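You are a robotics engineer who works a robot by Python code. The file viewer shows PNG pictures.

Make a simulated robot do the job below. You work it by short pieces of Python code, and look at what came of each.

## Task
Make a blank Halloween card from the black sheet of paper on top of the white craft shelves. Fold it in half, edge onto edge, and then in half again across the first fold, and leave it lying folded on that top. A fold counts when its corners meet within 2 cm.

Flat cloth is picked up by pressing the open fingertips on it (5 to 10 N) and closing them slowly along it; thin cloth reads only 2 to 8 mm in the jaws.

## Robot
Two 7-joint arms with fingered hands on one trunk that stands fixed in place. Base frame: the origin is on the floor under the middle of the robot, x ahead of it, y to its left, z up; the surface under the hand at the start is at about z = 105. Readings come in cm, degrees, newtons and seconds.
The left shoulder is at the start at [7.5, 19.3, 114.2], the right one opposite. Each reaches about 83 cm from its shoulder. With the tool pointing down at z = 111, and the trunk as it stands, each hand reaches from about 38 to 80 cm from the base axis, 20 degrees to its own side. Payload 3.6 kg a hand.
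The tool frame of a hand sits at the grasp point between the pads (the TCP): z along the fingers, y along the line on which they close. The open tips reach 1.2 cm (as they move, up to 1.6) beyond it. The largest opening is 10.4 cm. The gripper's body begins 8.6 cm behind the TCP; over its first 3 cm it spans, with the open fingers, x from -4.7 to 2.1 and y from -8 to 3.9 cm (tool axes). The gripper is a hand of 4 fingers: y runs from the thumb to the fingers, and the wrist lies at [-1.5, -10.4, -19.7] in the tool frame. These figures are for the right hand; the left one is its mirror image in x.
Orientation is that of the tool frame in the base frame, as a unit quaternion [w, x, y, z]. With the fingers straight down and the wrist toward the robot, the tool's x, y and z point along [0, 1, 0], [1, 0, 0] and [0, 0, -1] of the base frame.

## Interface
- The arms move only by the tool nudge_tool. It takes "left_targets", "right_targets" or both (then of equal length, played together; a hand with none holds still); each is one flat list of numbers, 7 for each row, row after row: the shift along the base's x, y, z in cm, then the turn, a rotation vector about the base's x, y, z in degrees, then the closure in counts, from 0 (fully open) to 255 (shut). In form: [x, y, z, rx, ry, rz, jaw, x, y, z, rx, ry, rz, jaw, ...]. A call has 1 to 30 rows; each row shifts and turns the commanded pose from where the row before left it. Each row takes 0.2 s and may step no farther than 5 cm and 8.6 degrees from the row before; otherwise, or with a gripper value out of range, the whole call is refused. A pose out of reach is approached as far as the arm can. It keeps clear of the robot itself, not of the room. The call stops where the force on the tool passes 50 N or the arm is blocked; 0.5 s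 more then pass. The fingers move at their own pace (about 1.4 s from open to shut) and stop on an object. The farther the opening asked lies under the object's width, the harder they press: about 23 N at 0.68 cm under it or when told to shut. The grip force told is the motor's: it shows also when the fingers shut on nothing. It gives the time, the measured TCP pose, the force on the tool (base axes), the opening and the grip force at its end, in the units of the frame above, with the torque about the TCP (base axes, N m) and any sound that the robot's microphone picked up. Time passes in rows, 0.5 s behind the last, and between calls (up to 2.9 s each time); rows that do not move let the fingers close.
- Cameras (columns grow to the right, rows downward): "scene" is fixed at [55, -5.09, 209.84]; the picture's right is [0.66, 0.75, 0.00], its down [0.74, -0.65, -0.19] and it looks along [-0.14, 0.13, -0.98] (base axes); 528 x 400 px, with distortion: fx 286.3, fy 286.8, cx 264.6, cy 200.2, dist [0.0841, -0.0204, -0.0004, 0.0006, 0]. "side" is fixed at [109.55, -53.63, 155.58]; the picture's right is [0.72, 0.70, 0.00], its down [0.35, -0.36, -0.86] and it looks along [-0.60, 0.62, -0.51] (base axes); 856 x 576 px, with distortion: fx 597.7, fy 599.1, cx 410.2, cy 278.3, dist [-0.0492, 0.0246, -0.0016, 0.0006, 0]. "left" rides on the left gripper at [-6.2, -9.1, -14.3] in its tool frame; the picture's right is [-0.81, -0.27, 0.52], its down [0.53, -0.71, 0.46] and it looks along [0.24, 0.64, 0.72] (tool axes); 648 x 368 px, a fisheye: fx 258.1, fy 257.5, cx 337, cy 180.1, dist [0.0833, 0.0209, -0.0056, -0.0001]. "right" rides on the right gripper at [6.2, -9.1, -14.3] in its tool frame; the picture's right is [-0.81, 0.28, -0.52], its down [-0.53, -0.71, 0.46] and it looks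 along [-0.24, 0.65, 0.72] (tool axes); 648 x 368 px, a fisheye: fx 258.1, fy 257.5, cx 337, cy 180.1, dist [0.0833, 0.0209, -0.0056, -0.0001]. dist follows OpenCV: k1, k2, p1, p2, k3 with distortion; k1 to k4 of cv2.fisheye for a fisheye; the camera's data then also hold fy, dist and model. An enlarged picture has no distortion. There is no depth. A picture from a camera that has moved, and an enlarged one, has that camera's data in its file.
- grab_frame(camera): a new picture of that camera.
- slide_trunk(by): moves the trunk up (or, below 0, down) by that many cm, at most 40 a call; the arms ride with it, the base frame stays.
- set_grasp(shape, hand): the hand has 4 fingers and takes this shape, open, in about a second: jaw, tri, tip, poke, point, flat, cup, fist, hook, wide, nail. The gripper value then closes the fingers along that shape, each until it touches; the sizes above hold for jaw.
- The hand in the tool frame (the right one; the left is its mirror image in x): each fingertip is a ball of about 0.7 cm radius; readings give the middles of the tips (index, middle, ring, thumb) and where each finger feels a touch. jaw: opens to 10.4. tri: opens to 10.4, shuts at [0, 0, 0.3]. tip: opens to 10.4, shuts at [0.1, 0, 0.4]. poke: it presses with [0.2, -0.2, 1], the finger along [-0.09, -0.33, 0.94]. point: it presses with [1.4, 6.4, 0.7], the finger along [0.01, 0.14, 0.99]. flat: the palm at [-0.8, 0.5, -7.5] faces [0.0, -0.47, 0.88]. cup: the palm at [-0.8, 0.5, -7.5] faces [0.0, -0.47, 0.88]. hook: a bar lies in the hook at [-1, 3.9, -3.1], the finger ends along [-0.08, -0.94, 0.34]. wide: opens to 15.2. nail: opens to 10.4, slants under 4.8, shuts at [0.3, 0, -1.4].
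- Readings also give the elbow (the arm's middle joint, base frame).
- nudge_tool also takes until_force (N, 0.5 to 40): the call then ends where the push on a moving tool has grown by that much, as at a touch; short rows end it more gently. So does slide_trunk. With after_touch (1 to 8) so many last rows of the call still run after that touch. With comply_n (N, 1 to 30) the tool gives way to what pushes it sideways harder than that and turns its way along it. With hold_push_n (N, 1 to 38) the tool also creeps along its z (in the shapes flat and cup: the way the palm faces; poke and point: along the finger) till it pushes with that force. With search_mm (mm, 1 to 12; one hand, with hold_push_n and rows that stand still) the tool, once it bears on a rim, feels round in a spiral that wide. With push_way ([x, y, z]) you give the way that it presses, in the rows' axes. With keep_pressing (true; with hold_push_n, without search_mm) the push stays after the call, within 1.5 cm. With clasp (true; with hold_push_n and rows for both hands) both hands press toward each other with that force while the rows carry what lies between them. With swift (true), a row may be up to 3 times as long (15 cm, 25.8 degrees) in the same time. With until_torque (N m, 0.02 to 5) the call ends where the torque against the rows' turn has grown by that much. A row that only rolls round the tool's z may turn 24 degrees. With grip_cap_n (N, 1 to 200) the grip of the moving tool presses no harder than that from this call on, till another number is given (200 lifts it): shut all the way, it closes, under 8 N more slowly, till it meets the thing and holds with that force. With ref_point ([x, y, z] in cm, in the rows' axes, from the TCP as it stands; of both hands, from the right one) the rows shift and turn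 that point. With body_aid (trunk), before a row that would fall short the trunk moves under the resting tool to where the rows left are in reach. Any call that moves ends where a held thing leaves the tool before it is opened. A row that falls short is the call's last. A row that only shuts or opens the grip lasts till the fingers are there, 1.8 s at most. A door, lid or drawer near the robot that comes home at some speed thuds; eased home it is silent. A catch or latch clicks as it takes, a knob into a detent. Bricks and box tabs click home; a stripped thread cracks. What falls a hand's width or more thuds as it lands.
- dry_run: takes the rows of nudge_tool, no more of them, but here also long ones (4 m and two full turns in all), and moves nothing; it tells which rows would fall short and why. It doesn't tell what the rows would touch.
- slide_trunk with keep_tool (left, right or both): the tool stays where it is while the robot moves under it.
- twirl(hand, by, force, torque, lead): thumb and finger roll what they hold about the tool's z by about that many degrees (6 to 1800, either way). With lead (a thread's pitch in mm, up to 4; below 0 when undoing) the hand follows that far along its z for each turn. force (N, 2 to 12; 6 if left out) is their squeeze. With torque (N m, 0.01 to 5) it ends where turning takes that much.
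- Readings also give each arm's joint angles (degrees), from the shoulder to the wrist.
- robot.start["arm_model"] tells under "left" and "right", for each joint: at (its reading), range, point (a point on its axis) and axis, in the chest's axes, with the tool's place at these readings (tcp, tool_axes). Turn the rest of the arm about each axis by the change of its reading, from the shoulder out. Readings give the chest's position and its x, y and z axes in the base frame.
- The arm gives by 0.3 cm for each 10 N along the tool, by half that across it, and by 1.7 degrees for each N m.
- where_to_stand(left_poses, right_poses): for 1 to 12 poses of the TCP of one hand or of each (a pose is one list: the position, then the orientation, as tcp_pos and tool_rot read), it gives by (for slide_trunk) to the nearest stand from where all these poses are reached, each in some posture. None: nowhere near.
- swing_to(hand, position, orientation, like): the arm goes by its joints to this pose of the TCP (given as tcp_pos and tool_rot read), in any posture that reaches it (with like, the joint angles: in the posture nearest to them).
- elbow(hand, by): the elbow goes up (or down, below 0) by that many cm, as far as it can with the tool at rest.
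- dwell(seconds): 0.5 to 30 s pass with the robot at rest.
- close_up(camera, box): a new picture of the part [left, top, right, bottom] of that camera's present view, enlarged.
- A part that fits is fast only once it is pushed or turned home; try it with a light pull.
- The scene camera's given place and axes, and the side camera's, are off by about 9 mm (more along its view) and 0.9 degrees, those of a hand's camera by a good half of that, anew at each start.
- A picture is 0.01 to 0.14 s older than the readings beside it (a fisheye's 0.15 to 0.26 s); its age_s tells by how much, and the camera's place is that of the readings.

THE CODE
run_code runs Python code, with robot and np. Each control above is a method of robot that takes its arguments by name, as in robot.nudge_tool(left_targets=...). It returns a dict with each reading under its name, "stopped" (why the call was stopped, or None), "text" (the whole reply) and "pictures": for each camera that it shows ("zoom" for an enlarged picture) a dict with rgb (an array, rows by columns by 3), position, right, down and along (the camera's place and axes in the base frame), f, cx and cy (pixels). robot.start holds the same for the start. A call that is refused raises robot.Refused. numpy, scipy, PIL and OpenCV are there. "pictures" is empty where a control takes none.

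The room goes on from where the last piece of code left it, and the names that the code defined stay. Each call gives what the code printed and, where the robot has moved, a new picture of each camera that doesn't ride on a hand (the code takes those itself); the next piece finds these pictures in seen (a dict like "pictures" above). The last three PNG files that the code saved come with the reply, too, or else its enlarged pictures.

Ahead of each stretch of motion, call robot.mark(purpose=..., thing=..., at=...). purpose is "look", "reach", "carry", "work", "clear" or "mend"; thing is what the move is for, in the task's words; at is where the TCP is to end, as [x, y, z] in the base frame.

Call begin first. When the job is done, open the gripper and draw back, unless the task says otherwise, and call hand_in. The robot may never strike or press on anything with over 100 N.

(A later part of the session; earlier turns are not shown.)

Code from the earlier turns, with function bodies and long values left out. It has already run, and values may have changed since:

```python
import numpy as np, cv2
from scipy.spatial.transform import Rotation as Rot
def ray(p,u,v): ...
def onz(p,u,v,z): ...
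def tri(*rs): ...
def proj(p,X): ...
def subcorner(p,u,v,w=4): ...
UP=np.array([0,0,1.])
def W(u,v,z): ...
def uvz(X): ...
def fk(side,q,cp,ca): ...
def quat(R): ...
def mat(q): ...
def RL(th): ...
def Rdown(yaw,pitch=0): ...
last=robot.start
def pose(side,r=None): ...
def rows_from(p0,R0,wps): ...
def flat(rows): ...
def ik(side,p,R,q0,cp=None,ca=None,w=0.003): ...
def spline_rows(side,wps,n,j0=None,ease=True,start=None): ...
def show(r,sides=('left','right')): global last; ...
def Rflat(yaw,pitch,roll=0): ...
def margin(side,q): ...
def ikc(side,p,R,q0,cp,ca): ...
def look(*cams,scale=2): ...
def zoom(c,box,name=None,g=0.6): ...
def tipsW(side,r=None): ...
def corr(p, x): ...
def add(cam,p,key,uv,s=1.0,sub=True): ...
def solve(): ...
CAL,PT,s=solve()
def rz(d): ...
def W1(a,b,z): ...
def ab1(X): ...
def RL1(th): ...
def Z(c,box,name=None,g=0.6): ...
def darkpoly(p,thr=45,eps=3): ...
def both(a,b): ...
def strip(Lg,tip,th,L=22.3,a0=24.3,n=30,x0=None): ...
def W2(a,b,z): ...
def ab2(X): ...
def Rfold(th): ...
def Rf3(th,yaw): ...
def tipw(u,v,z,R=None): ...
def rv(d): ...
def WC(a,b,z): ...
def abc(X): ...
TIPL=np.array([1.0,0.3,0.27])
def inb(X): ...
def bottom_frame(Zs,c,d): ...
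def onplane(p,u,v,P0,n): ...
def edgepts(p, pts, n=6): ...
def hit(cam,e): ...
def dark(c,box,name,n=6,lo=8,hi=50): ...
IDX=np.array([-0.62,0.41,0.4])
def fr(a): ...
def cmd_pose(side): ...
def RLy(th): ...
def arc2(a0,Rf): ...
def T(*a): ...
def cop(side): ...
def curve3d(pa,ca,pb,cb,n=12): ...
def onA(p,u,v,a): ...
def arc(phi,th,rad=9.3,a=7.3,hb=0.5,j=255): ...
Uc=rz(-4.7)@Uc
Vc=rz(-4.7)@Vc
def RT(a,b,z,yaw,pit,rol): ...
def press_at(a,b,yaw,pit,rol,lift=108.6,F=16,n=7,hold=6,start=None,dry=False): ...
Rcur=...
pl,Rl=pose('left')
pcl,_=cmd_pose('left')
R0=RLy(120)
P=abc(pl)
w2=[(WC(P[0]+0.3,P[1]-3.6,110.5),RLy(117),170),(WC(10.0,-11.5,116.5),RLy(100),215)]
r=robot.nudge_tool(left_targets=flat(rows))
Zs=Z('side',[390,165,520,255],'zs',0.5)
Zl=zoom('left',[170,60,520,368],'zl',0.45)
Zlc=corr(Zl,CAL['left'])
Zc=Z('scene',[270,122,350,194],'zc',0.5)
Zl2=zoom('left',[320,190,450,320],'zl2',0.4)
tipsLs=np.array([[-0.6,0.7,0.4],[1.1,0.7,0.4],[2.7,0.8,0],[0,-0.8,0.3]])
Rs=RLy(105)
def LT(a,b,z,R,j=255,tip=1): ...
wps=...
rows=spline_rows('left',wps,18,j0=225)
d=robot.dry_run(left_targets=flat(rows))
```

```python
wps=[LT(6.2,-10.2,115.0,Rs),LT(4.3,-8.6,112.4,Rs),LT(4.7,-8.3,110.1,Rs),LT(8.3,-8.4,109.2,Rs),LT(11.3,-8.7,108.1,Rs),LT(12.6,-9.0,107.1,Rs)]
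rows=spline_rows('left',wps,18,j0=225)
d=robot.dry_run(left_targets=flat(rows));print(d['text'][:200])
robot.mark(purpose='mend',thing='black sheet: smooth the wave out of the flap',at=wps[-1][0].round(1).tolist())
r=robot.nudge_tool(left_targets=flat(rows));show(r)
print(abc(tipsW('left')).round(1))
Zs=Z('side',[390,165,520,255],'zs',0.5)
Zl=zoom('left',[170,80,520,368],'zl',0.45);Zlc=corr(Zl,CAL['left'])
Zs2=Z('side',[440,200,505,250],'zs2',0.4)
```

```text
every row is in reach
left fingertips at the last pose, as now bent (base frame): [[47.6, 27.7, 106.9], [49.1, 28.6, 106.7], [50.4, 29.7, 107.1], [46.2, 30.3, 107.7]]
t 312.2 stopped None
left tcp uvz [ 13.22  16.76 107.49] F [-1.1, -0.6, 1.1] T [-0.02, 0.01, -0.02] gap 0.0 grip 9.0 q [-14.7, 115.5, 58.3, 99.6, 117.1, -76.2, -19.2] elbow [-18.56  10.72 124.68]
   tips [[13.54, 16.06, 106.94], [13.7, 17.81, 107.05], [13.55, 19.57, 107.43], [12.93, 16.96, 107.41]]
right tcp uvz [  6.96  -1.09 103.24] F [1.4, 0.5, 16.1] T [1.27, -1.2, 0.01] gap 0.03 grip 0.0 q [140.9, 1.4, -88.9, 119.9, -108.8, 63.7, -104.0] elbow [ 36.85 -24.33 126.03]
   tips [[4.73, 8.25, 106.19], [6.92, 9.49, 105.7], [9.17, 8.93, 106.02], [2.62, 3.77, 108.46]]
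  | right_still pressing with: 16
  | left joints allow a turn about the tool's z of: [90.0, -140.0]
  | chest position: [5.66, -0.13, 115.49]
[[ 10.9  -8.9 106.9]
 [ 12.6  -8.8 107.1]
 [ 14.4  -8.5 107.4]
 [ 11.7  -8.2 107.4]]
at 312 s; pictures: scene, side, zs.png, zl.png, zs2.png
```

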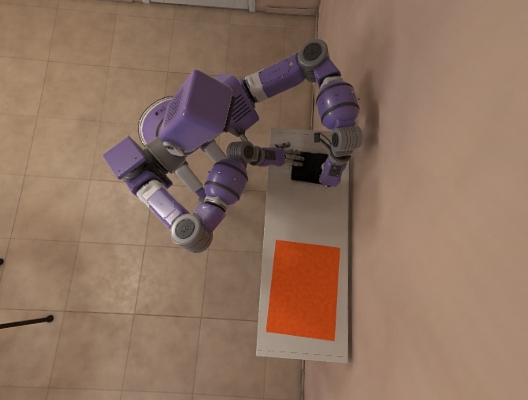

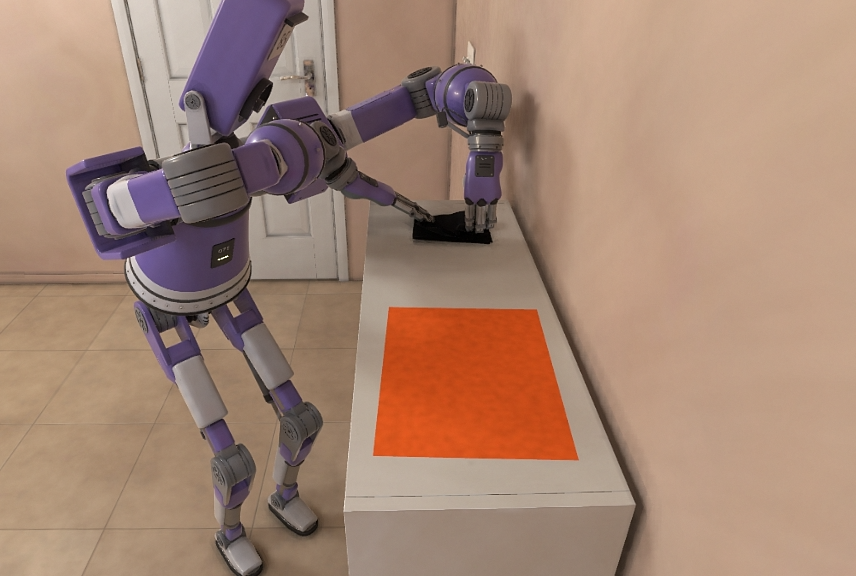

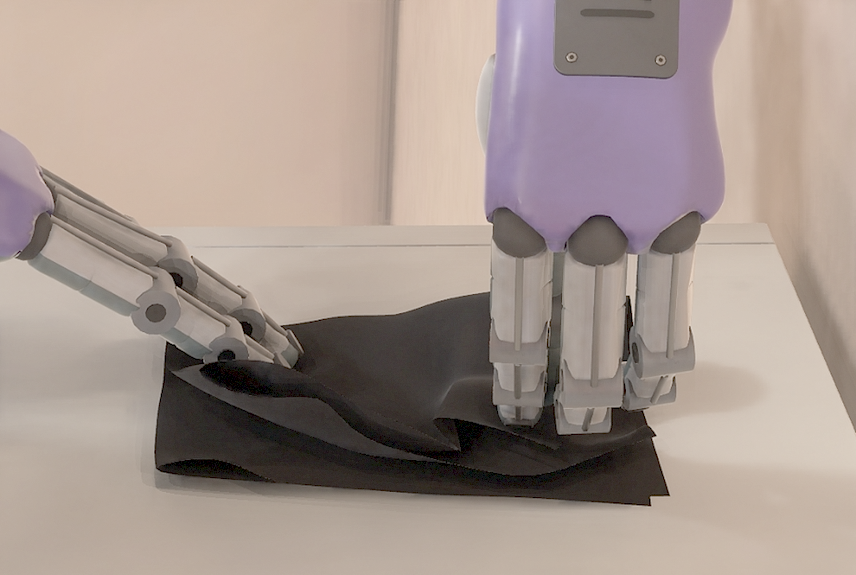

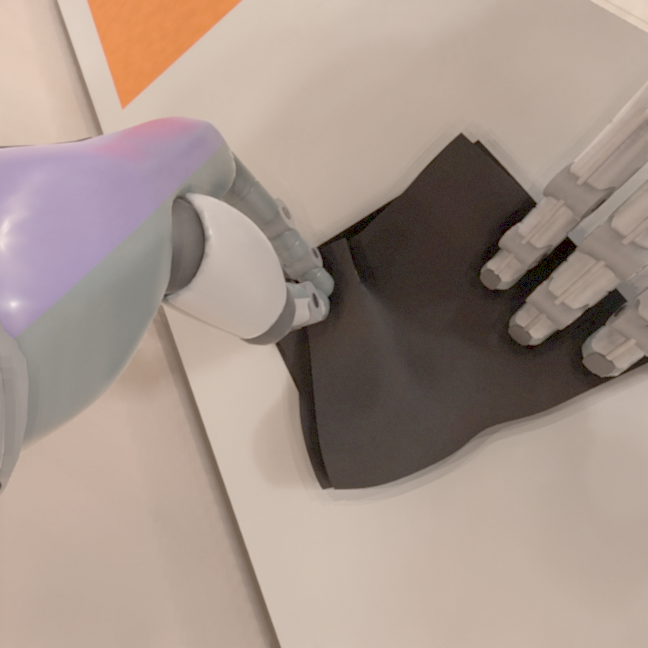

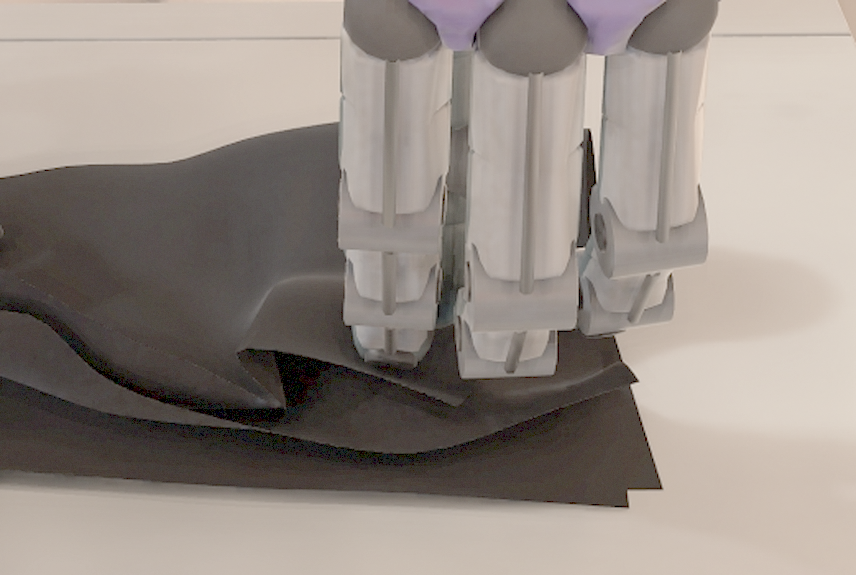

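```python
def onB(p,u,v,b):
    o,d=ray(p,u,v);t=(b-abc(o)[1])/(d@Vc);return abc(o+d*t)
for q in [(462,402),(243,350),(285,408),(638,381),(628,505),(661,488)]:
    print(q,[onB(Zs2,*q,b).round(1).tolist() for b in (-10.5,-11.3)])
for q in [(308,330),(311,380),(318,440),(333,488)]:
    print(q,[abc(onz(Zlc,*q,z)).round(1).tolist() for z in (106.3,107.3)])
print('crest',T((Zs2,243,350),(Zlc,347,238)))
Zl2=zoom('left',[270,170,370,290],'zl2',0.4);Zl2c=corr(Zl2,CAL['left'])
print(proj(Zl2c,tipsW('left')).round())
```

```text
(462, 402) [[12.0, -10.5, 106.3], [11.9, -11.3, 106.7]]
(243, 350) [[8.4, -10.5, 107.1], [8.4, -11.3, 107.5]]
(285, 408) [[9.1, -10.5, 106.1], [9.1, -11.3, 106.5]]
(638, 381) [[14.8, -10.5, 106.7], [14.7, -11.3, 107.1]]
(628, 505) [[14.8, -10.5, 104.5], [14.7, -11.3, 104.9]]
(661, 488) [[15.3, -10.5, 104.8], [15.2, -11.3, 105.2]]
(308, 330) [[12.5, -7.3, 106.3], [12.1, -7.1, 107.3]]
(311, 380) [[13.5, -5.1, 106.3], [13.0, -5.0, 107.3]]
(318, 440) [[14.3, -2.7, 106.3], [13.8, -2.7, 107.3]]
(333, 488) [[14.5, -0.7, 106.3], [14.0, -0.9, 107.3]]
crest ([8.4, -10.2, 106.9], [0.0, 0.0])
[[461. 249.]
 [358. 314.]
 [257. 395.]
 [420. 321.]]
at 312 s; pictures: zl2.png
```

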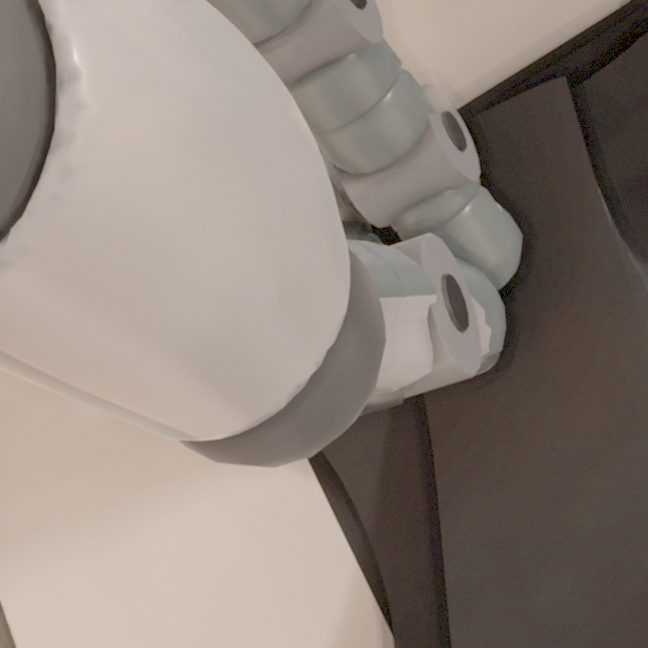

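```python
pl,Rl=pose('left');ti=np.array(last['left_fingertips'][0])
Rt=Rot.from_rotvec(-Vc*np.radians(12)).as_matrix()@Rs
tl=np.array(last['left_fingertips'])
tgt=WC(10.9,-9.0,106.0)-Rt@ti
print(abc(tl@Rt.T+tgt).round(1).tolist())
rows=spline_rows('left',[(tgt,Rt,255)],4)
drag=2.9*Uc-0.6*Vc
rows2=[[0,0,0,0,0,0,255]]*3+[list(drag/7)+[0,0,0,255]]*7+[[0,0,0,0,0,0,255]]*2
d=robot.dry_run(left_targets=flat(rows+rows2));print(d['text'][:200])
robot.mark(purpose='mend',thing='black sheet: pull the pleat out of the flap',at=(tgt+drag).round(1).tolist())
r=robot.nudge_tool(left_targets=flat(rows));show(r,('left',))
r=robot.nudge_tool(left_targets=flat(rows2),hold_push_n=5,push_way=[0,0,-1],keep_pressing=True);show(r)
print(abc(tipsW('left')).round(1))
Zs=Z('side',[390,165,520,255],'zs',0.5)
Zl=zoom('left',[170,80,520,368],'zl',0.45);Zlc=corr(Zl,CAL['left'])
Zs2=Z('side',[440,200,505,250],'zs2',0.4)
```

```text
[[10.9, -9.0, 106.0], [12.6, -8.9, 106.5], [14.2, -8.6, 107.2], [11.6, -8.3, 106.6]]
every row is in reach
left fingertips at the last pose, as now bent (base frame): [[49.7, 29.7, 106.1], [50.9, 30.8, 106.6], [51.9, 32.1, 107.3], [49.7, 30.6, 106.6]]
t 313.3 stopped None
left tcp uvz [ 13.12  16.49 106.91] F [-0.2, -0.1, 2.2] T [-0.03, 0.03, 0.02] gap 0.0 grip 9.2 q [-10.6, 112.9, 56.4, 111.5, 103.7, -71.8, -11.9] elbow [-20.51  10.31 124.33]
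   tips [[13.36, 15.96, 106.35], [13.61, 17.61, 106.72], [13.46, 19.24, 107.45], [12.83, 16.71, 106.86]]
  | right_still pressing with: 16
  | left joints allow a turn about the tool's z of: [110.0, -130.0]
  | chest position: [5.63, -0.15, 115.49]
t 316.2 stopped None
left tcp uvz [ 14.19  19.22 106.39] F [-2.0, -1.4, 5.2] T [-0.04, 0.07, -0.02] gap 0.0 grip 9.4 q [-13.4, 115.3, 55.8, 104.9, 104.9, -69.8, -16.9] elbow [-18.99  10.62 124.61]
   tips [[14.33, 18.61, 105.93], [14.68, 20.34, 106.2], [14.54, 21.97, 106.93], [13.75, 19.37, 106.3]]
right tcp uvz [  7.02  -1.1  103.17] F [1.2, 1.3, 15.7] T [1.26, -1.14, -0.05] gap 0.03 grip 0.1 q [140.9, 1.4, -88.9, 119.9, -108.7, 63.8, -104.0] elbow [ 36.47 -24.15 125.67]
   tips [[4.8, 8.25, 106.09], [6.92, 9.52, 105.7], [9.31, 8.82, 105.82], [2.66, 3.78, 108.36]]
  | left_mean force: [-2.73, -1.35, 4.52]
  | left_still pressing with: 5
  | right_mean force: [1.48, 0.98, 16.43]
  | right_still pressing with: 16
  | left joints allow a turn about the tool's z of: [100.0, -130.0]
  | chest position: [5.61, -0.16, 115.49]
[[ 13.5  -9.4 105.9]
 [ 15.3  -9.5 106.2]
 [ 16.9  -9.1 106.9]
 [ 14.2  -8.7 106.3]]
at 316 s; pictures: scene, side, zs.png, zl.png, zs2.png
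```

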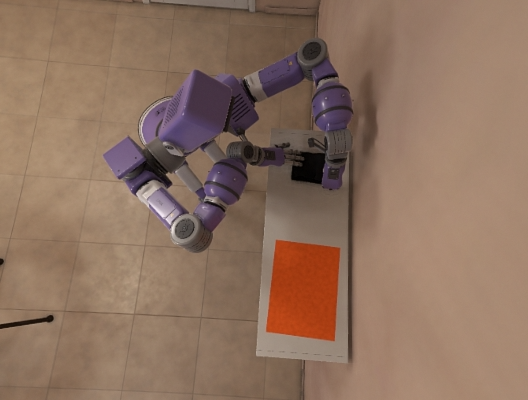

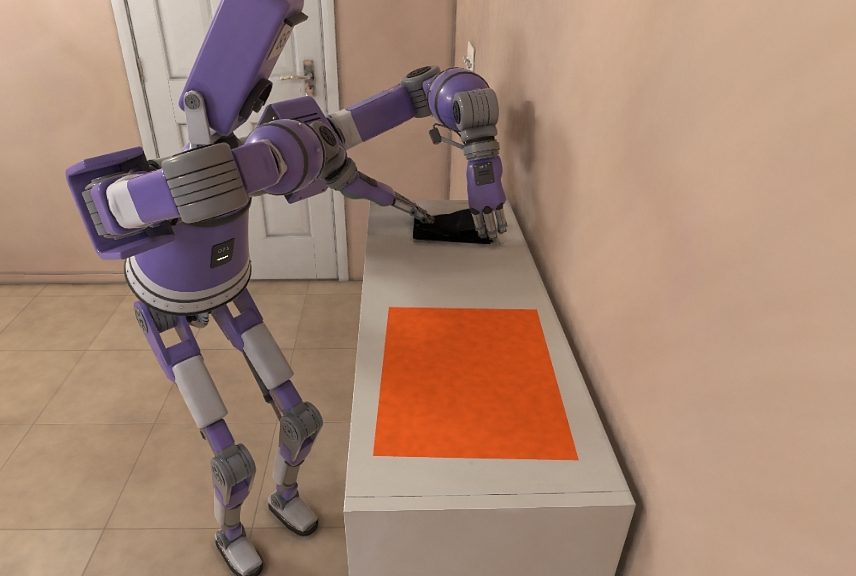

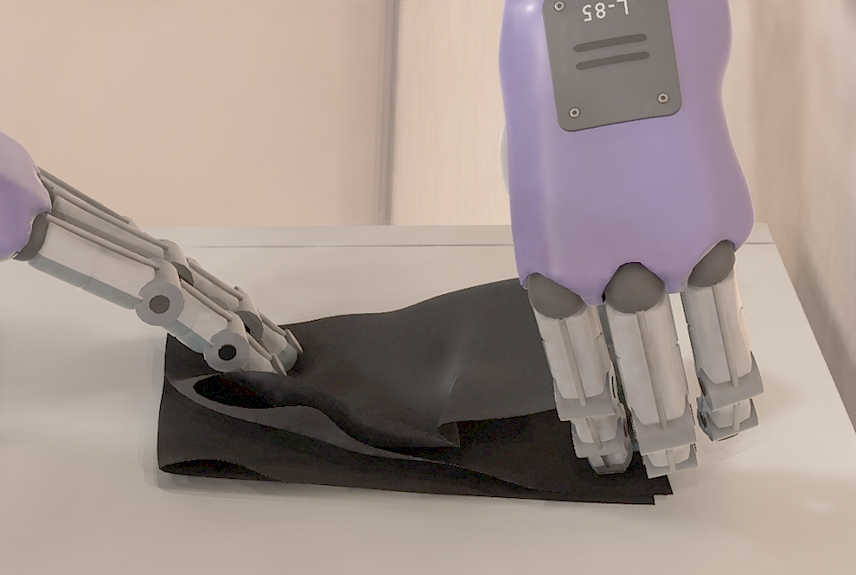

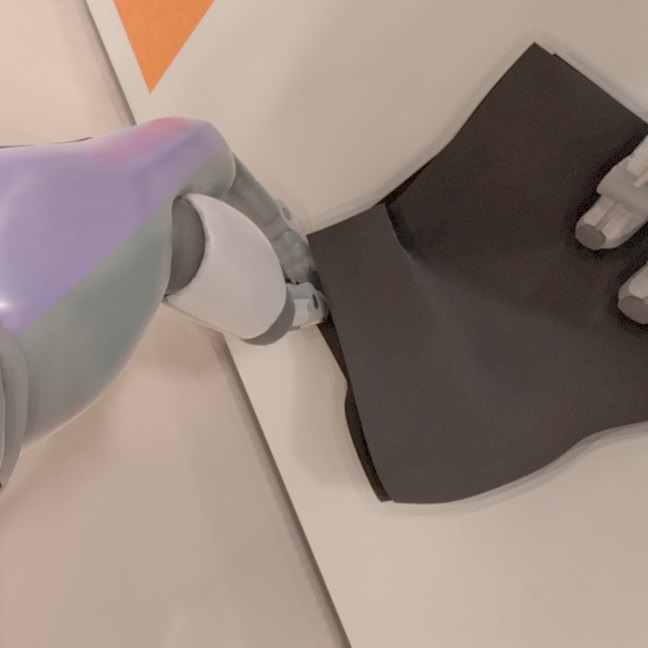

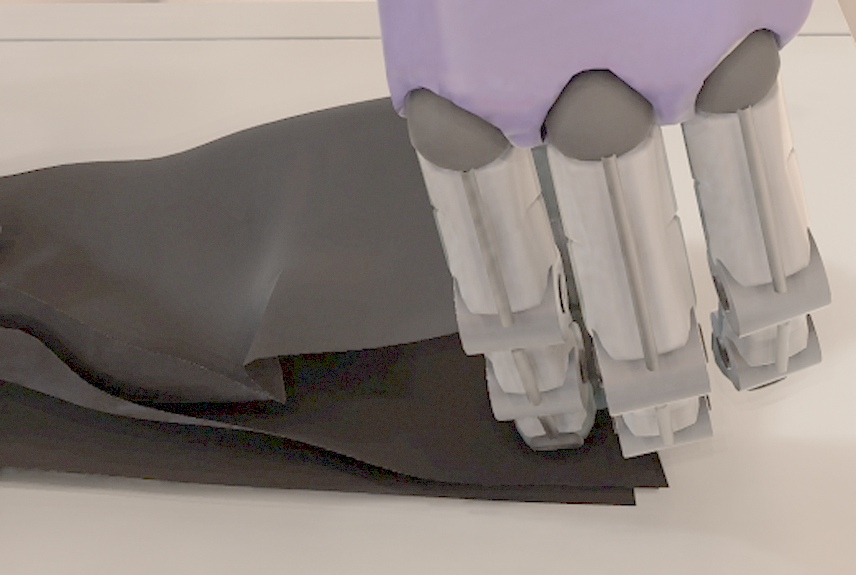

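```python
Zs3=Z('side',[448,218,478,240],'zs3',0.35)
Zl3=zoom('left',[310,140,410,260],'zl3',0.35);Zl3c=corr(Zl3,CAL['left'])
Zc3=Z('scene',[300,160,328,188],'zc3',0.35)
```

```text
at 316 s; pictures: zs3.png, zl3.png, zc3.png
```

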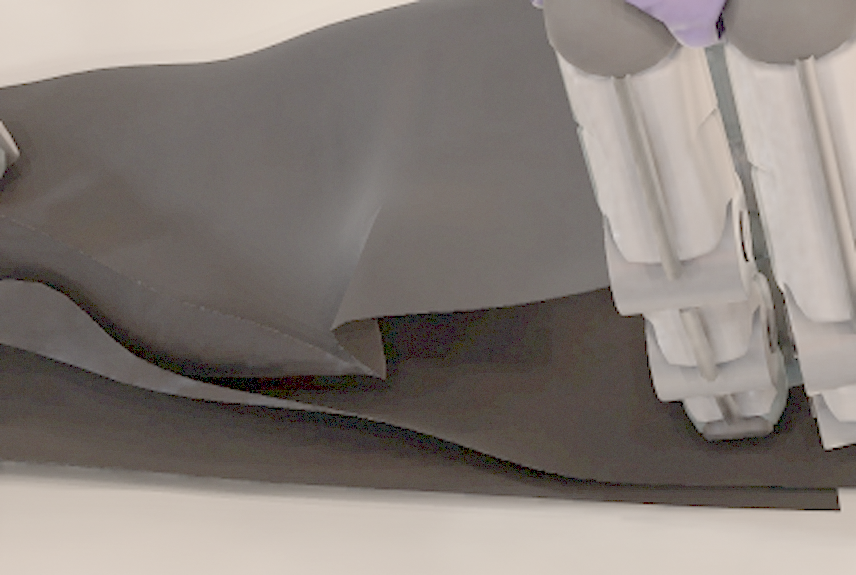

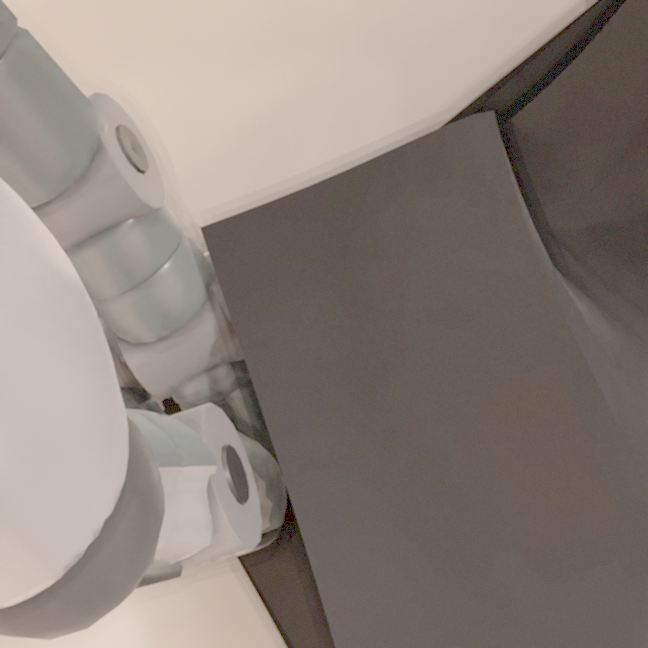

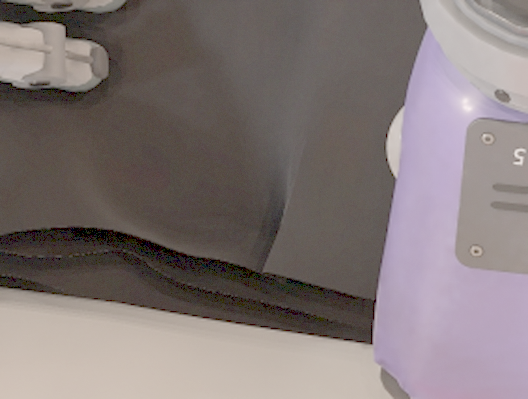

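```python
Rp=RLy(138)
tcpP=WC(10.8,-8.35,108.3)
pl,Rl=pose('left')
rows=spline_rows('left',[(tcpP+3.3*Uc,Rp,175),(tcpP,Rp,175),(tcpP+2.5*Uc+UP,Rp,255)],12,j0=255)
print(robot.dry_run(left_targets=flat(rows))['text'][:400])
Rn=press_at(6.0,-7.7,58,2,5,start=Rcur,n=9,lift=110.2,F=20,hold=7)
if Rn is not None: Rcur=Rn
print(abc(tipsW('left')).round(1))
Zs=Z('side',[390,165,520,255],'zs',0.5)
Zl=zoom('left',[170,60,520,348],'zl',0.45);Zlc=corr(Zl,CAL['left'])
Zs2=Z('side',[440,200,505,250],'zs2',0.4)
```

```text
every row is in reach
left fingertips at the last pose, as now bent (base frame): [[48.2, 30.0, 108.6], [49.6, 31.1, 108.5], [50.9, 32.2, 109.0], [48.5, 30.8, 109.2]]
every row is in reach
right fingertips at the last pose, as now bent (base frame): [[40.0, 26.6, 106.3], [42.5, 26.2, 105.7], [43.9, 24.2, 105.9], [35.7, 24.5, 109.0]]
t 318.5 stopped None
right tcp uvz [ 12.5    0.57 104.28] F [-0.6, -0.5, 2.6] T [0.2, -0.2, 0.02] gap 0.03 grip 0.1 q [135.8, 8.6, -86.8, 112.0, -97.5, 62.2, -126.4] elbow [ 40.03 -26.8  123.67]
   tips [[9.67, 9.95, 106.51], [11.64, 11.38, 106.02], [14.13, 10.8, 106.07], [7.87, 5.6, 109.16]]
  | left_still pressing with: 5
  | right joints allow a turn about the tool's z of: [100.0, -30.0]
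  | chest position: [5.57, 0.13, 115.67]
t 320.4 stopped None
left tcp uvz [ 14.31  19.33 106.36] F [0.7, -0.4, 6.0] T [-0.02, 0.0, -0.02] gap 0.0 grip 8.9 q [-13.6, 115.3, 55.6, 104.9, 104.6, -69.3, -16.9] elbow [-19.12  10.59 124.96]
   tips [[14.46, 18.73, 105.9], [14.81, 20.45, 106.17], [14.66, 22.09, 106.91], [13.88, 19.48, 106.27]]
right tcp uvz [ 12.49   0.78 103.11] F [-0.9, -0.2, 15.6] T [1.28, -1.12, 0.14] gap 9.61 grip 0.1 q [134.2, 9.7, -88.2, 114.9, -103.5, 59.7, -123.5] elbow [ 40.54 -26.98 122.61]
   tips [[9.63, 9.96, 106.16], [11.65, 11.67, 105.75], [14.03, 11.09, 105.64], [7.86, 5.51, 108.28]]
  | left_mean force: [1.28, 0.71, 5.27]
  | left_still pressing with: 5
  | right_mean force: [-1.91, -1.92, 11.78]
  | right_still pressing with: 20
  | right joints allow a turn about the tool's z of: [100.0, -30.0]
  | chest position: [5.53, 0.04, 115.73]
[[  4.3  -5.8 106.2]
 [  6.3  -7.6 105.8]
 [  6.  -10.  105.6]
 [ -0.3  -4.6 108.3]] [  6.3  -8.1 105. ]
[[ 13.6  -9.5 105.9]
 [ 15.4  -9.6 106.2]
 [ 17.   -9.2 106.9]
 [ 14.3  -8.8 106.3]]
at 320 s; pictures: scene, side, zs.png, zl.png, zs2.png
```

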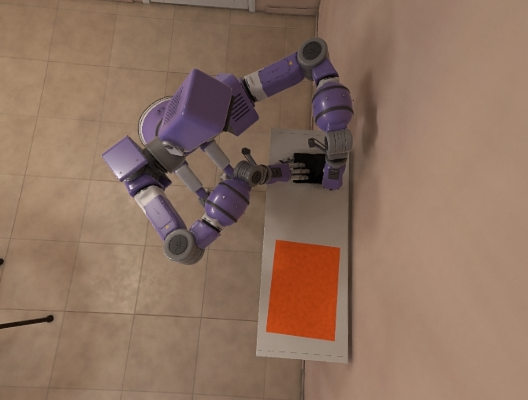

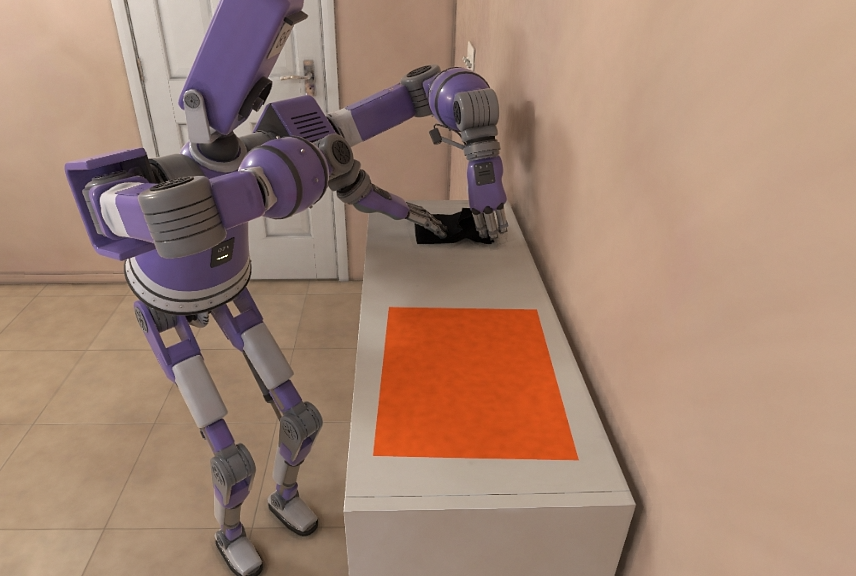

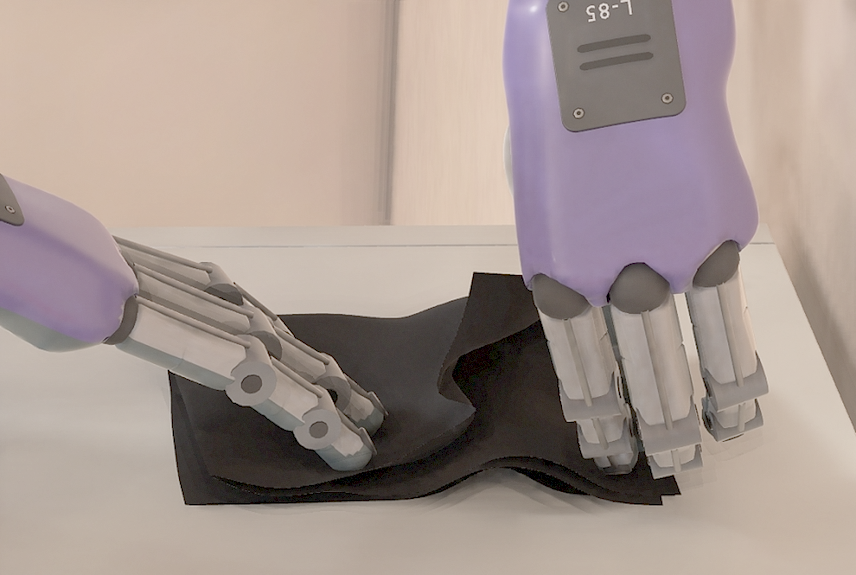

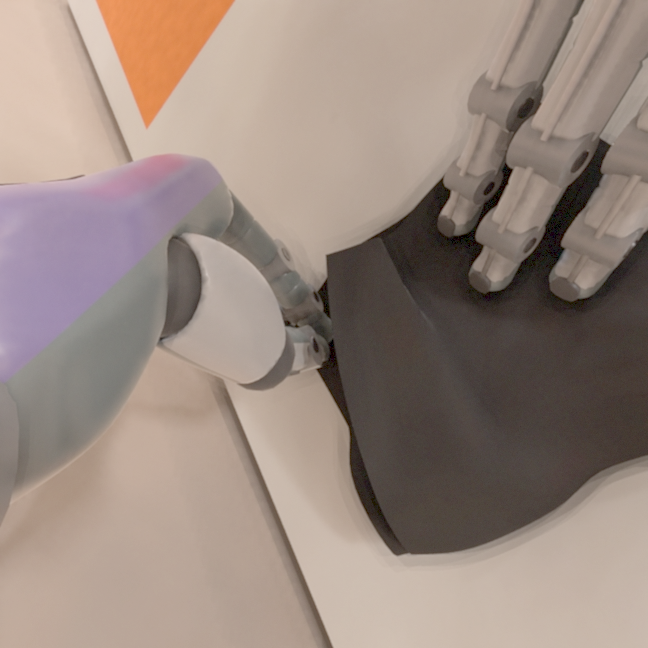

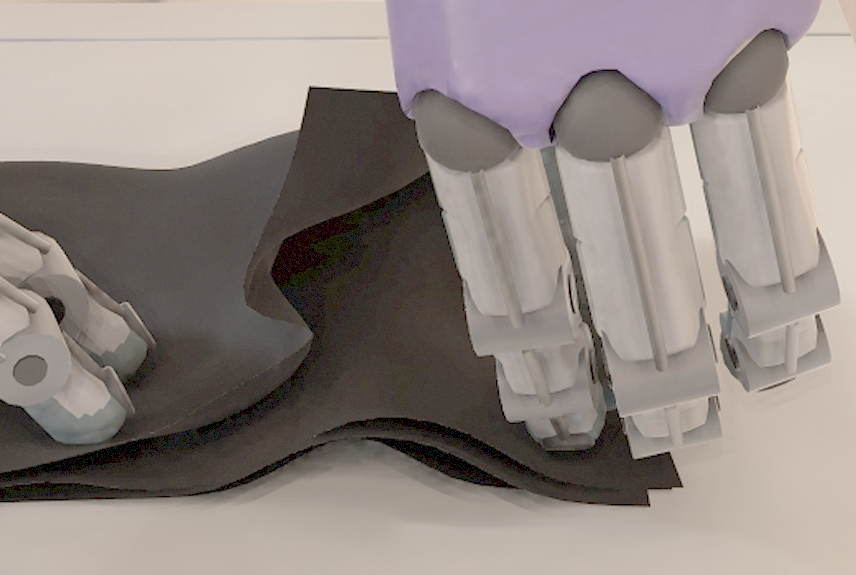

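```python
print('C',T((Zs2,310,88),(Zlc,327,255)),'crest',T((Zs2,245,300),(Zlc,381,237)))
print(curve3d(Zs2,[(310,88),(398,92)],Zlc,[(327,255),(335,350),(360,460),(405,553)],n=4))
pl,Rl=pose('left');pcl,_=cmd_pose('left')
RP=Rdown(15,20)
wps=[(pcl+3.2*UP+0.4*Uc,Rt,255),(WC(14.0,-9.5,114.0),Rot.from_rotvec(0.3*Rot.from_matrix(RP@Rt.T).as_rotvec()).as_matrix()@Rt,220),(WC(11.6,-8.8,115.3),RP,150)]
rows=spline_rows('left',wps,15,j0=255,start=(pcl,Rt))
ex=[(WC(9.8,-8.4,110.2),RP,150),(WC(12.4,-9.2,110.2),Rdown(22,28),255)]
rows2=spline_rows('left',ex,6,j0=150,start=wps[-1][:2])
d=robot.dry_run(left_targets=flat(rows+rows2));print(d['text'][:600])
q,e=ik('left',ex[-1][0],ex[-1][1],np.array(last['left_joint angles']));print(q.round(),e)
out=fk('left',q,last['chest position'],last['chest axes']);print([np.shape(o) for o in out]);print(uvz(np.array(out[2])).round(1))
```

```text
C ([9.2, -9.5, 111.2], [0.14, 0.14]) crest ([8.2, -10.4, 107.9], [0.16, 0.16])
[[  9.3   -9.01 111.09   0.  ]
 [  9.8   -8.36 110.8    0.01]
 [ 10.3   -7.73 110.51   0.  ]
 [ 10.8   -7.09 110.23   0.  ]]
every row is in reach
left fingertips at the last pose, as now bent (base frame): [[48.7, 28.6, 109.7], [48.1, 30.2, 109.7], [47.3, 31.7, 110.2], [47.9, 29.0, 110.2]]
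[ -7. 129.  46.  93. 113. -85.  51.] 0.0016337140045403903
[(3,), (3, 3), (7, 3), (7, 3)]
[[ -4.9 -22.5 114.7]
 [ -9.5 -17.5 114.8]
 [-11.9  -9.8 119.5]
 [-14.7   9.  130.7]
 [ -6.3  13.6 132.3]
 [ 12.7  18.2 132.5]
 [ 13.1  19.  127.1]]
at 320 s; pictures: scene, side
```

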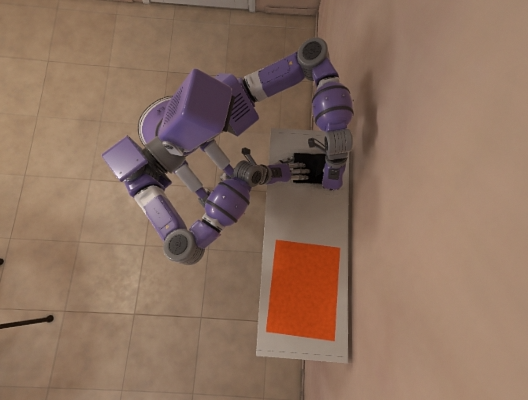

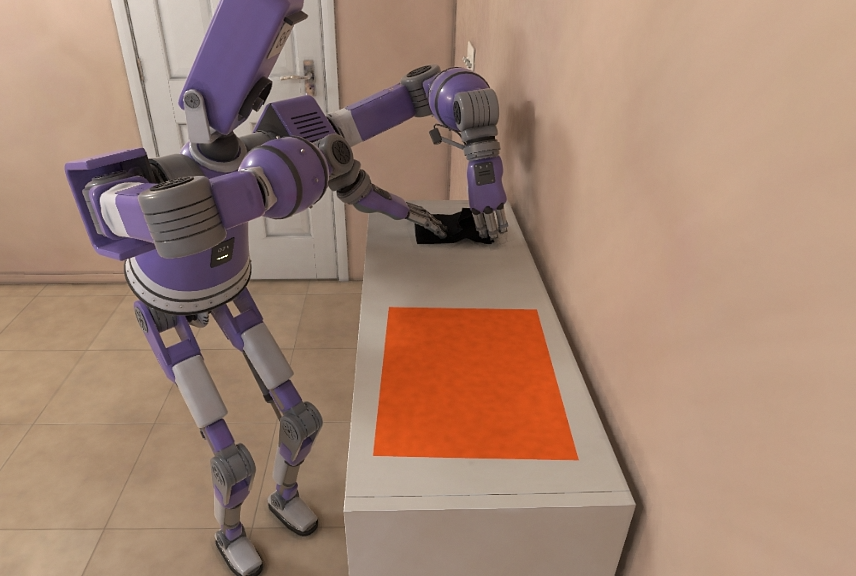

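```python
RP=Rdown(9,22)
wps=[(pcl+3.2*UP+0.4*Uc,Rt,255),(WC(14.0,-9.8,114.0),Rot.from_rotvec(0.3*Rot.from_matrix(RP@Rt.T).as_rotvec()).as_matrix()@Rt,220),(WC(11.4,-9.2,114.8),RP,160)]
rows=spline_rows('left',wps,14,j0=255,start=(pcl,Rt))
d=robot.dry_run(left_targets=flat(rows));print(d['text'][:200])
robot.mark(purpose='mend',thing='black sheet: pinch the pleated corner',at=WC(9.6,-8.4,110).round(1).tolist())
r=robot.nudge_tool(left_targets=flat(rows)+[0,0,0,0,0,0,160]);show(r)
print(abc(tipsW('left')).round(1))
Zs=Z('side',[390,165,520,255],'zs',0.5)
Zl=zoom('left',[170,80,520,368],'zl',0.45);Zlc=corr(Zl,CAL['left'])
Zs2=Z('side',[440,195,505,250],'zs2',0.4)
```

```text
every row is in reach
left fingertips at the last pose, as now bent (base frame): [[47.8, 27.9, 114.4], [47.7, 29.6, 114.4], [47.2, 31.2, 114.8], [47.1, 28.5, 114.7]]
t 324.6 stopped None
left tcp uvz [ 13.93  16.54 114.76] F [-0.5, -0.2, 0.0] T [0.0, 0.0, 0.0] gap 3.77 grip 0.0 q [-2.4, 127.4, 50.7, 94.9, 112.1, -86.9, 40.9] elbow [-15.83   8.38 131.57]
   tips [[15.74, 17.96, 113.41], [14.52, 19.0, 113.41], [13.34, 20.19, 113.79], [12.3, 14.48, 115.6]]
right tcp uvz [ 12.41   0.85 103.25] F [0.1, 1.3, 20.2] T [1.68, -1.35, 0.0] gap 9.61 grip 0.1 q [134.0, 10.0, -88.2, 115.4, -104.8, 59.1, -122.8] elbow [ 40.58 -26.83 122.47]
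   tips [[9.59, 9.92, 106.2], [11.58, 11.46, 105.8], [13.83, 10.82, 105.83], [7.78, 5.47, 108.53]]
  | right_still pressing with: 20
  | left joints allow a turn about the tool's z of: [110.0, -60.0]
  | chest position: [5.54, 0.06, 115.76]
[[ 13.  -10.8 113.4]
 [ 13.9  -9.5 113.4]
 [ 15.   -8.2 113.8]
 [  9.2  -7.9 115.6]]
at 325 s; pictures: scene, side, zs.png, zl.png, zs2.png
```

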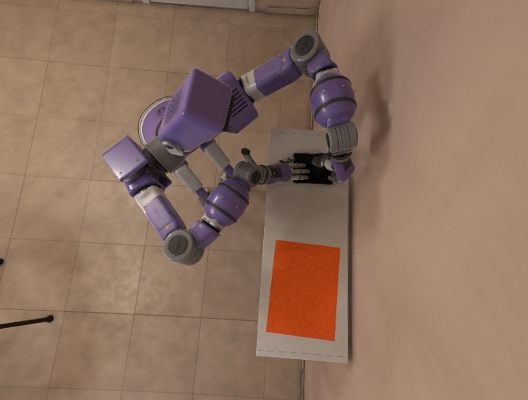

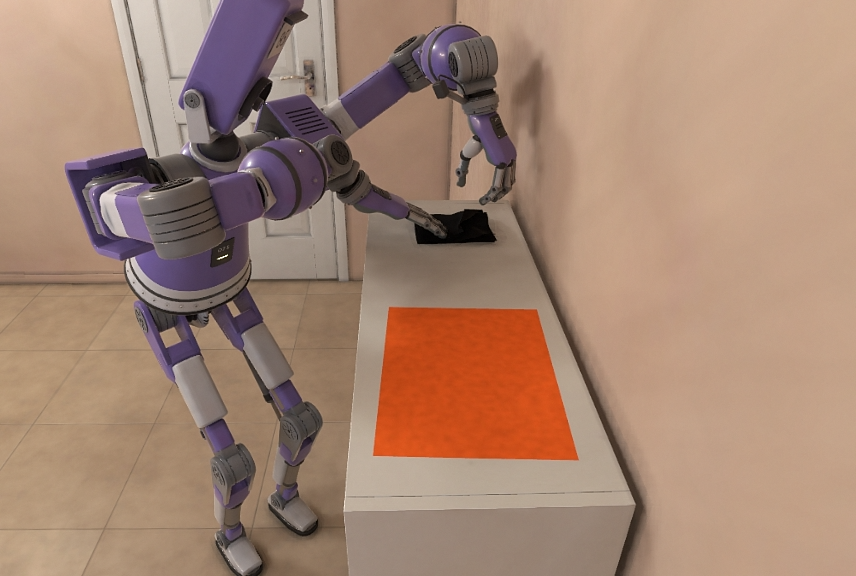

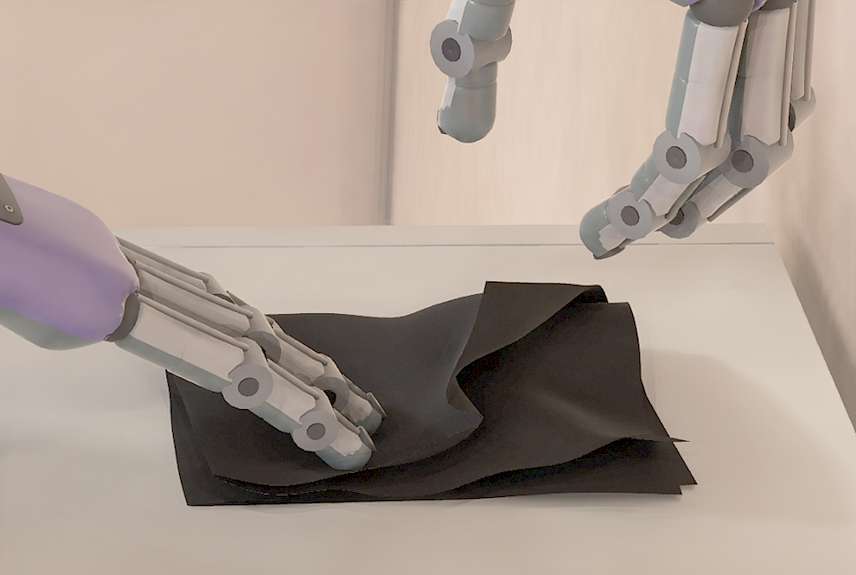

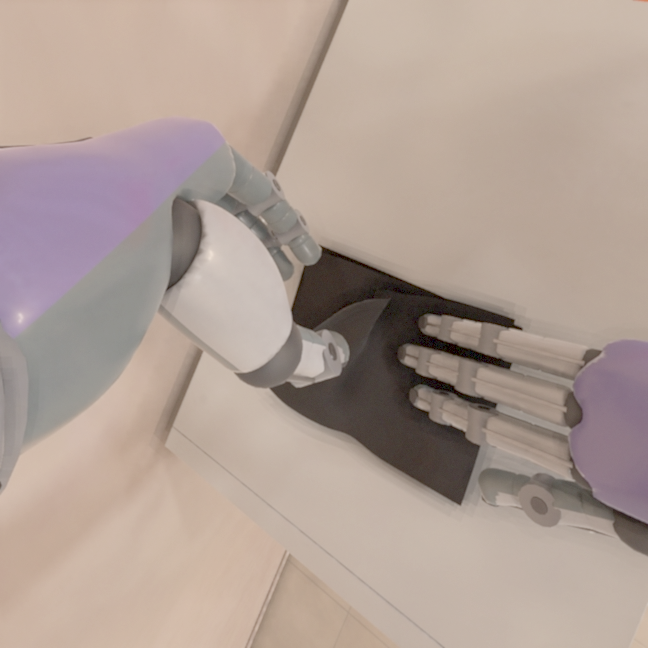

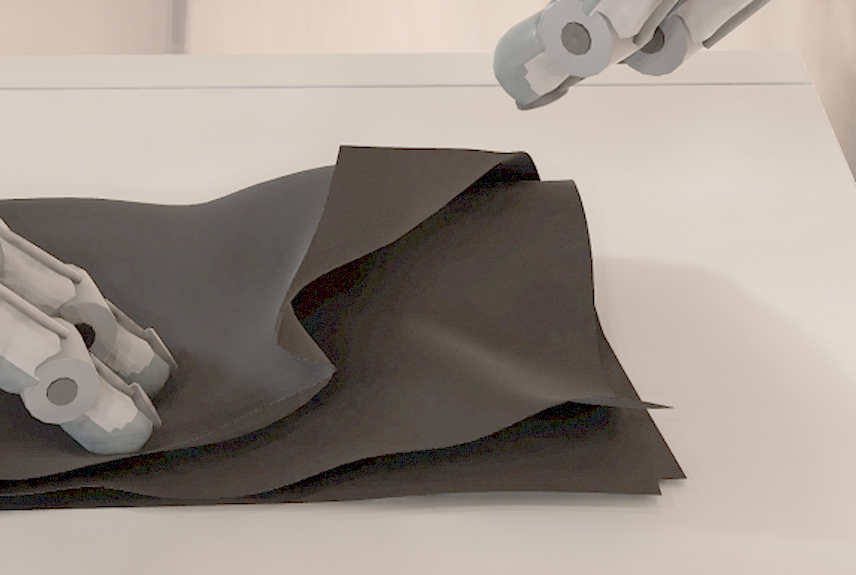

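```python
Zc=Z('scene',[300,160,335,190],'zc',0.35)
Zl2=zoom('left',[290,170,400,290],'zl2',0.4);Zl2c=corr(Zl2,CAL['left'])
print('crest',T((Zs2,277,335),(Zlc,390,298)))
for q in [(340,146),(400,147),(460,149),(520,153)]:
    print(q,[onB(Zs2,*q,b).round(1).tolist() for b in (-9.6,-8,-6.5,-4)])
```

```text
crest ([8.6, -10.4, 107.7], [0.03, 0.03])
(340, 146) [[9.6, -9.6, 111.1], [9.7, -8.0, 110.4], [9.7, -6.5, 109.7], [9.8, -4.0, 108.6]]
(400, 147) [[10.7, -9.6, 111.1], [10.8, -8.0, 110.4], [10.8, -6.5, 109.7], [10.9, -4.0, 108.7]]
(460, 149) [[11.7, -9.6, 111.1], [11.8, -8.0, 110.4], [11.9, -6.5, 109.7], [12.1, -4.0, 108.6]]
(520, 153) [[12.8, -9.6, 111.0], [12.9, -8.0, 110.3], [13.0, -6.5, 109.7], [13.2, -4.0, 108.6]]
at 325 s; pictures: zc.png, zl2.png
```

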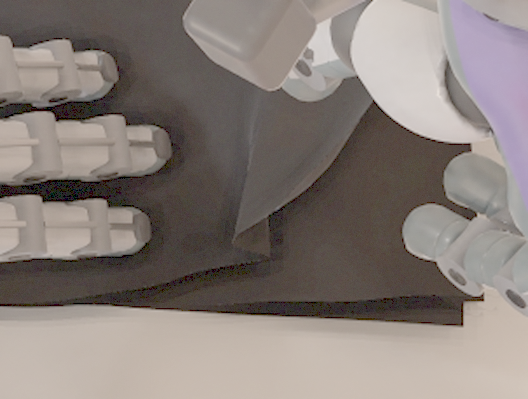

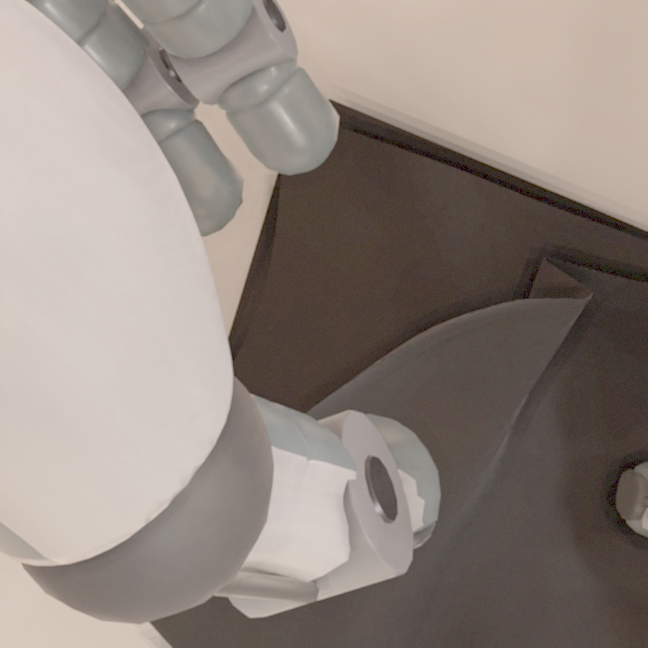

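```python
Zl2c=corr(Zl2,CAL['left'])
sc=[(234,242),(270,213),(300,192),(330,165),(350,135),(372,100)]
lc=[(590,298),(530,298),(490,306),(440,322),(380,358),(310,412)]
for cur in ([(277,335),(305,255),(325,205),(340,146)],[(340,146),(460,149)]):
    print(curve3d(Zs2,cur,Zc,sc,n=5));print(curve3d(Zs2,cur,Zl2c,lc,n=5))
print(last['left_fingertips'])
```

```text
[[  8.69 -10.45 107.78   0.04]
 [  8.9  -10.4  108.68   0.  ]
 [  9.18 -10.21 109.51   0.  ]
 [  9.44 -10.06 110.36   0.  ]
 [  9.62 -10.03 111.28   0.  ]]
[[  8.65 -10.32 107.71   0.  ]
 [  8.92 -10.19 108.58   0.  ]
 [  9.17 -10.06 109.45   0.01]
 [  9.46  -9.8  110.24   0.  ]
 [  9.63  -9.58 111.08   0.  ]]
[[  9.62 -10.03 111.28   0.  ]
 [ 10.17  -9.37 110.99   0.  ]
 [ 10.73  -8.54 110.63   0.  ]
 [ 11.34  -7.23 110.06   0.  ]
 [ 11.79  -6.52 109.72   0.13]]
[[  9.63  -9.58 111.08   0.  ]
 [ 10.19  -8.92 110.79   0.  ]
 [ 10.76  -8.01 110.4    0.  ]
 [ 11.35  -6.87 109.9    0.  ]
 [ 11.75  -6.44 109.65   0.18]]
[[-0.53, 2.58, 0.42], [1.08, 2.62, 0.41], [2.74, 2.66, 0.0], [-0.02, -2.75, 0.2]]
at 325 s; pictures: none, as the robot has not moved
```

```python
RP=Rdown(7,16)
tgt=WC(9.95,-8.65,109.05)-RP@np.array([0,0,0.35])
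rows=spline_rows('left',[(tgt-2.6*RP[:,2],RP,170),(tgt,RP,175)],7,j0=160)
rows+=[[0,0,0,0,0,0,255]]
d=robot.dry_run(left_targets=flat(rows));print(d['text'][:200])
robot.mark(purpose='mend',thing='black sheet: pinch the pleated corner',at=tgt.round(1).tolist())
r=robot.nudge_tool(left_targets=flat(rows),grip_cap_n=10);show(r)
print(abc(tipsW('left')).round(1))
Zs=Z('side',[390,165,520,255],'zs',0.5)
Zl2=zoom('left',[270,150,420,300],'zl2',0.4);Zl2c=corr(Zl2,CAL['left'])
Zs2=Z('side',[440,195,505,250],'zs2',0.4)
```

```text
every row is in reach
left fingertips at the last pose, as now bent (base frame): [[48.6, 27.6, 108.3], [48.4, 29.3, 108.3], [48.4, 31.0, 108.6], [43.5, 27.6, 109.9]]
t 328.1 stopped None
left tcp uvz [ 13.23  15.18 109.34] F [0.4, -0.5, 0.1] T [-0.05, 0.0, 0.02] gap 0.0 grip 0.0 q [-0.9, 119.4, 47.3, 110.5, 102.4, -78.1, 48.8] elbow [-19.5    8.94 128.51]
   tips [[13.84, 14.83, 108.89], [12.39, 16.04, 108.84], [11.1, 16.92, 109.23], [12.47, 14.25, 109.21]]
right tcp uvz [ 12.4    0.85 103.27] F [1.7, 1.0, 20.8] T [1.68, -1.36, 0.1] gap 9.61 grip 0.1 q [134.0, 10.0, -88.2, 115.5, -104.9, 59.0, -122.8] elbow [ 40.58 -27.21 122.62]
   tips [[9.61, 9.92, 106.21], [11.62, 11.52, 105.71], [13.94, 11.04, 105.91], [7.79, 5.48, 108.55]]
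  | right_still pressing with: 20
  | left joints allow a turn about the tool's z of: [130.0, -90.0]
  | chest position: [5.54, 0.05, 115.76]
[[  9.7  -9.4 108.9]
 [ 10.7  -7.8 108.8]
 [ 11.4  -6.4 109.2]
 [  8.9  -8.1 109.2]]
at 328 s; pictures: scene, side, zs.png, zl2.png, zs2.png
```

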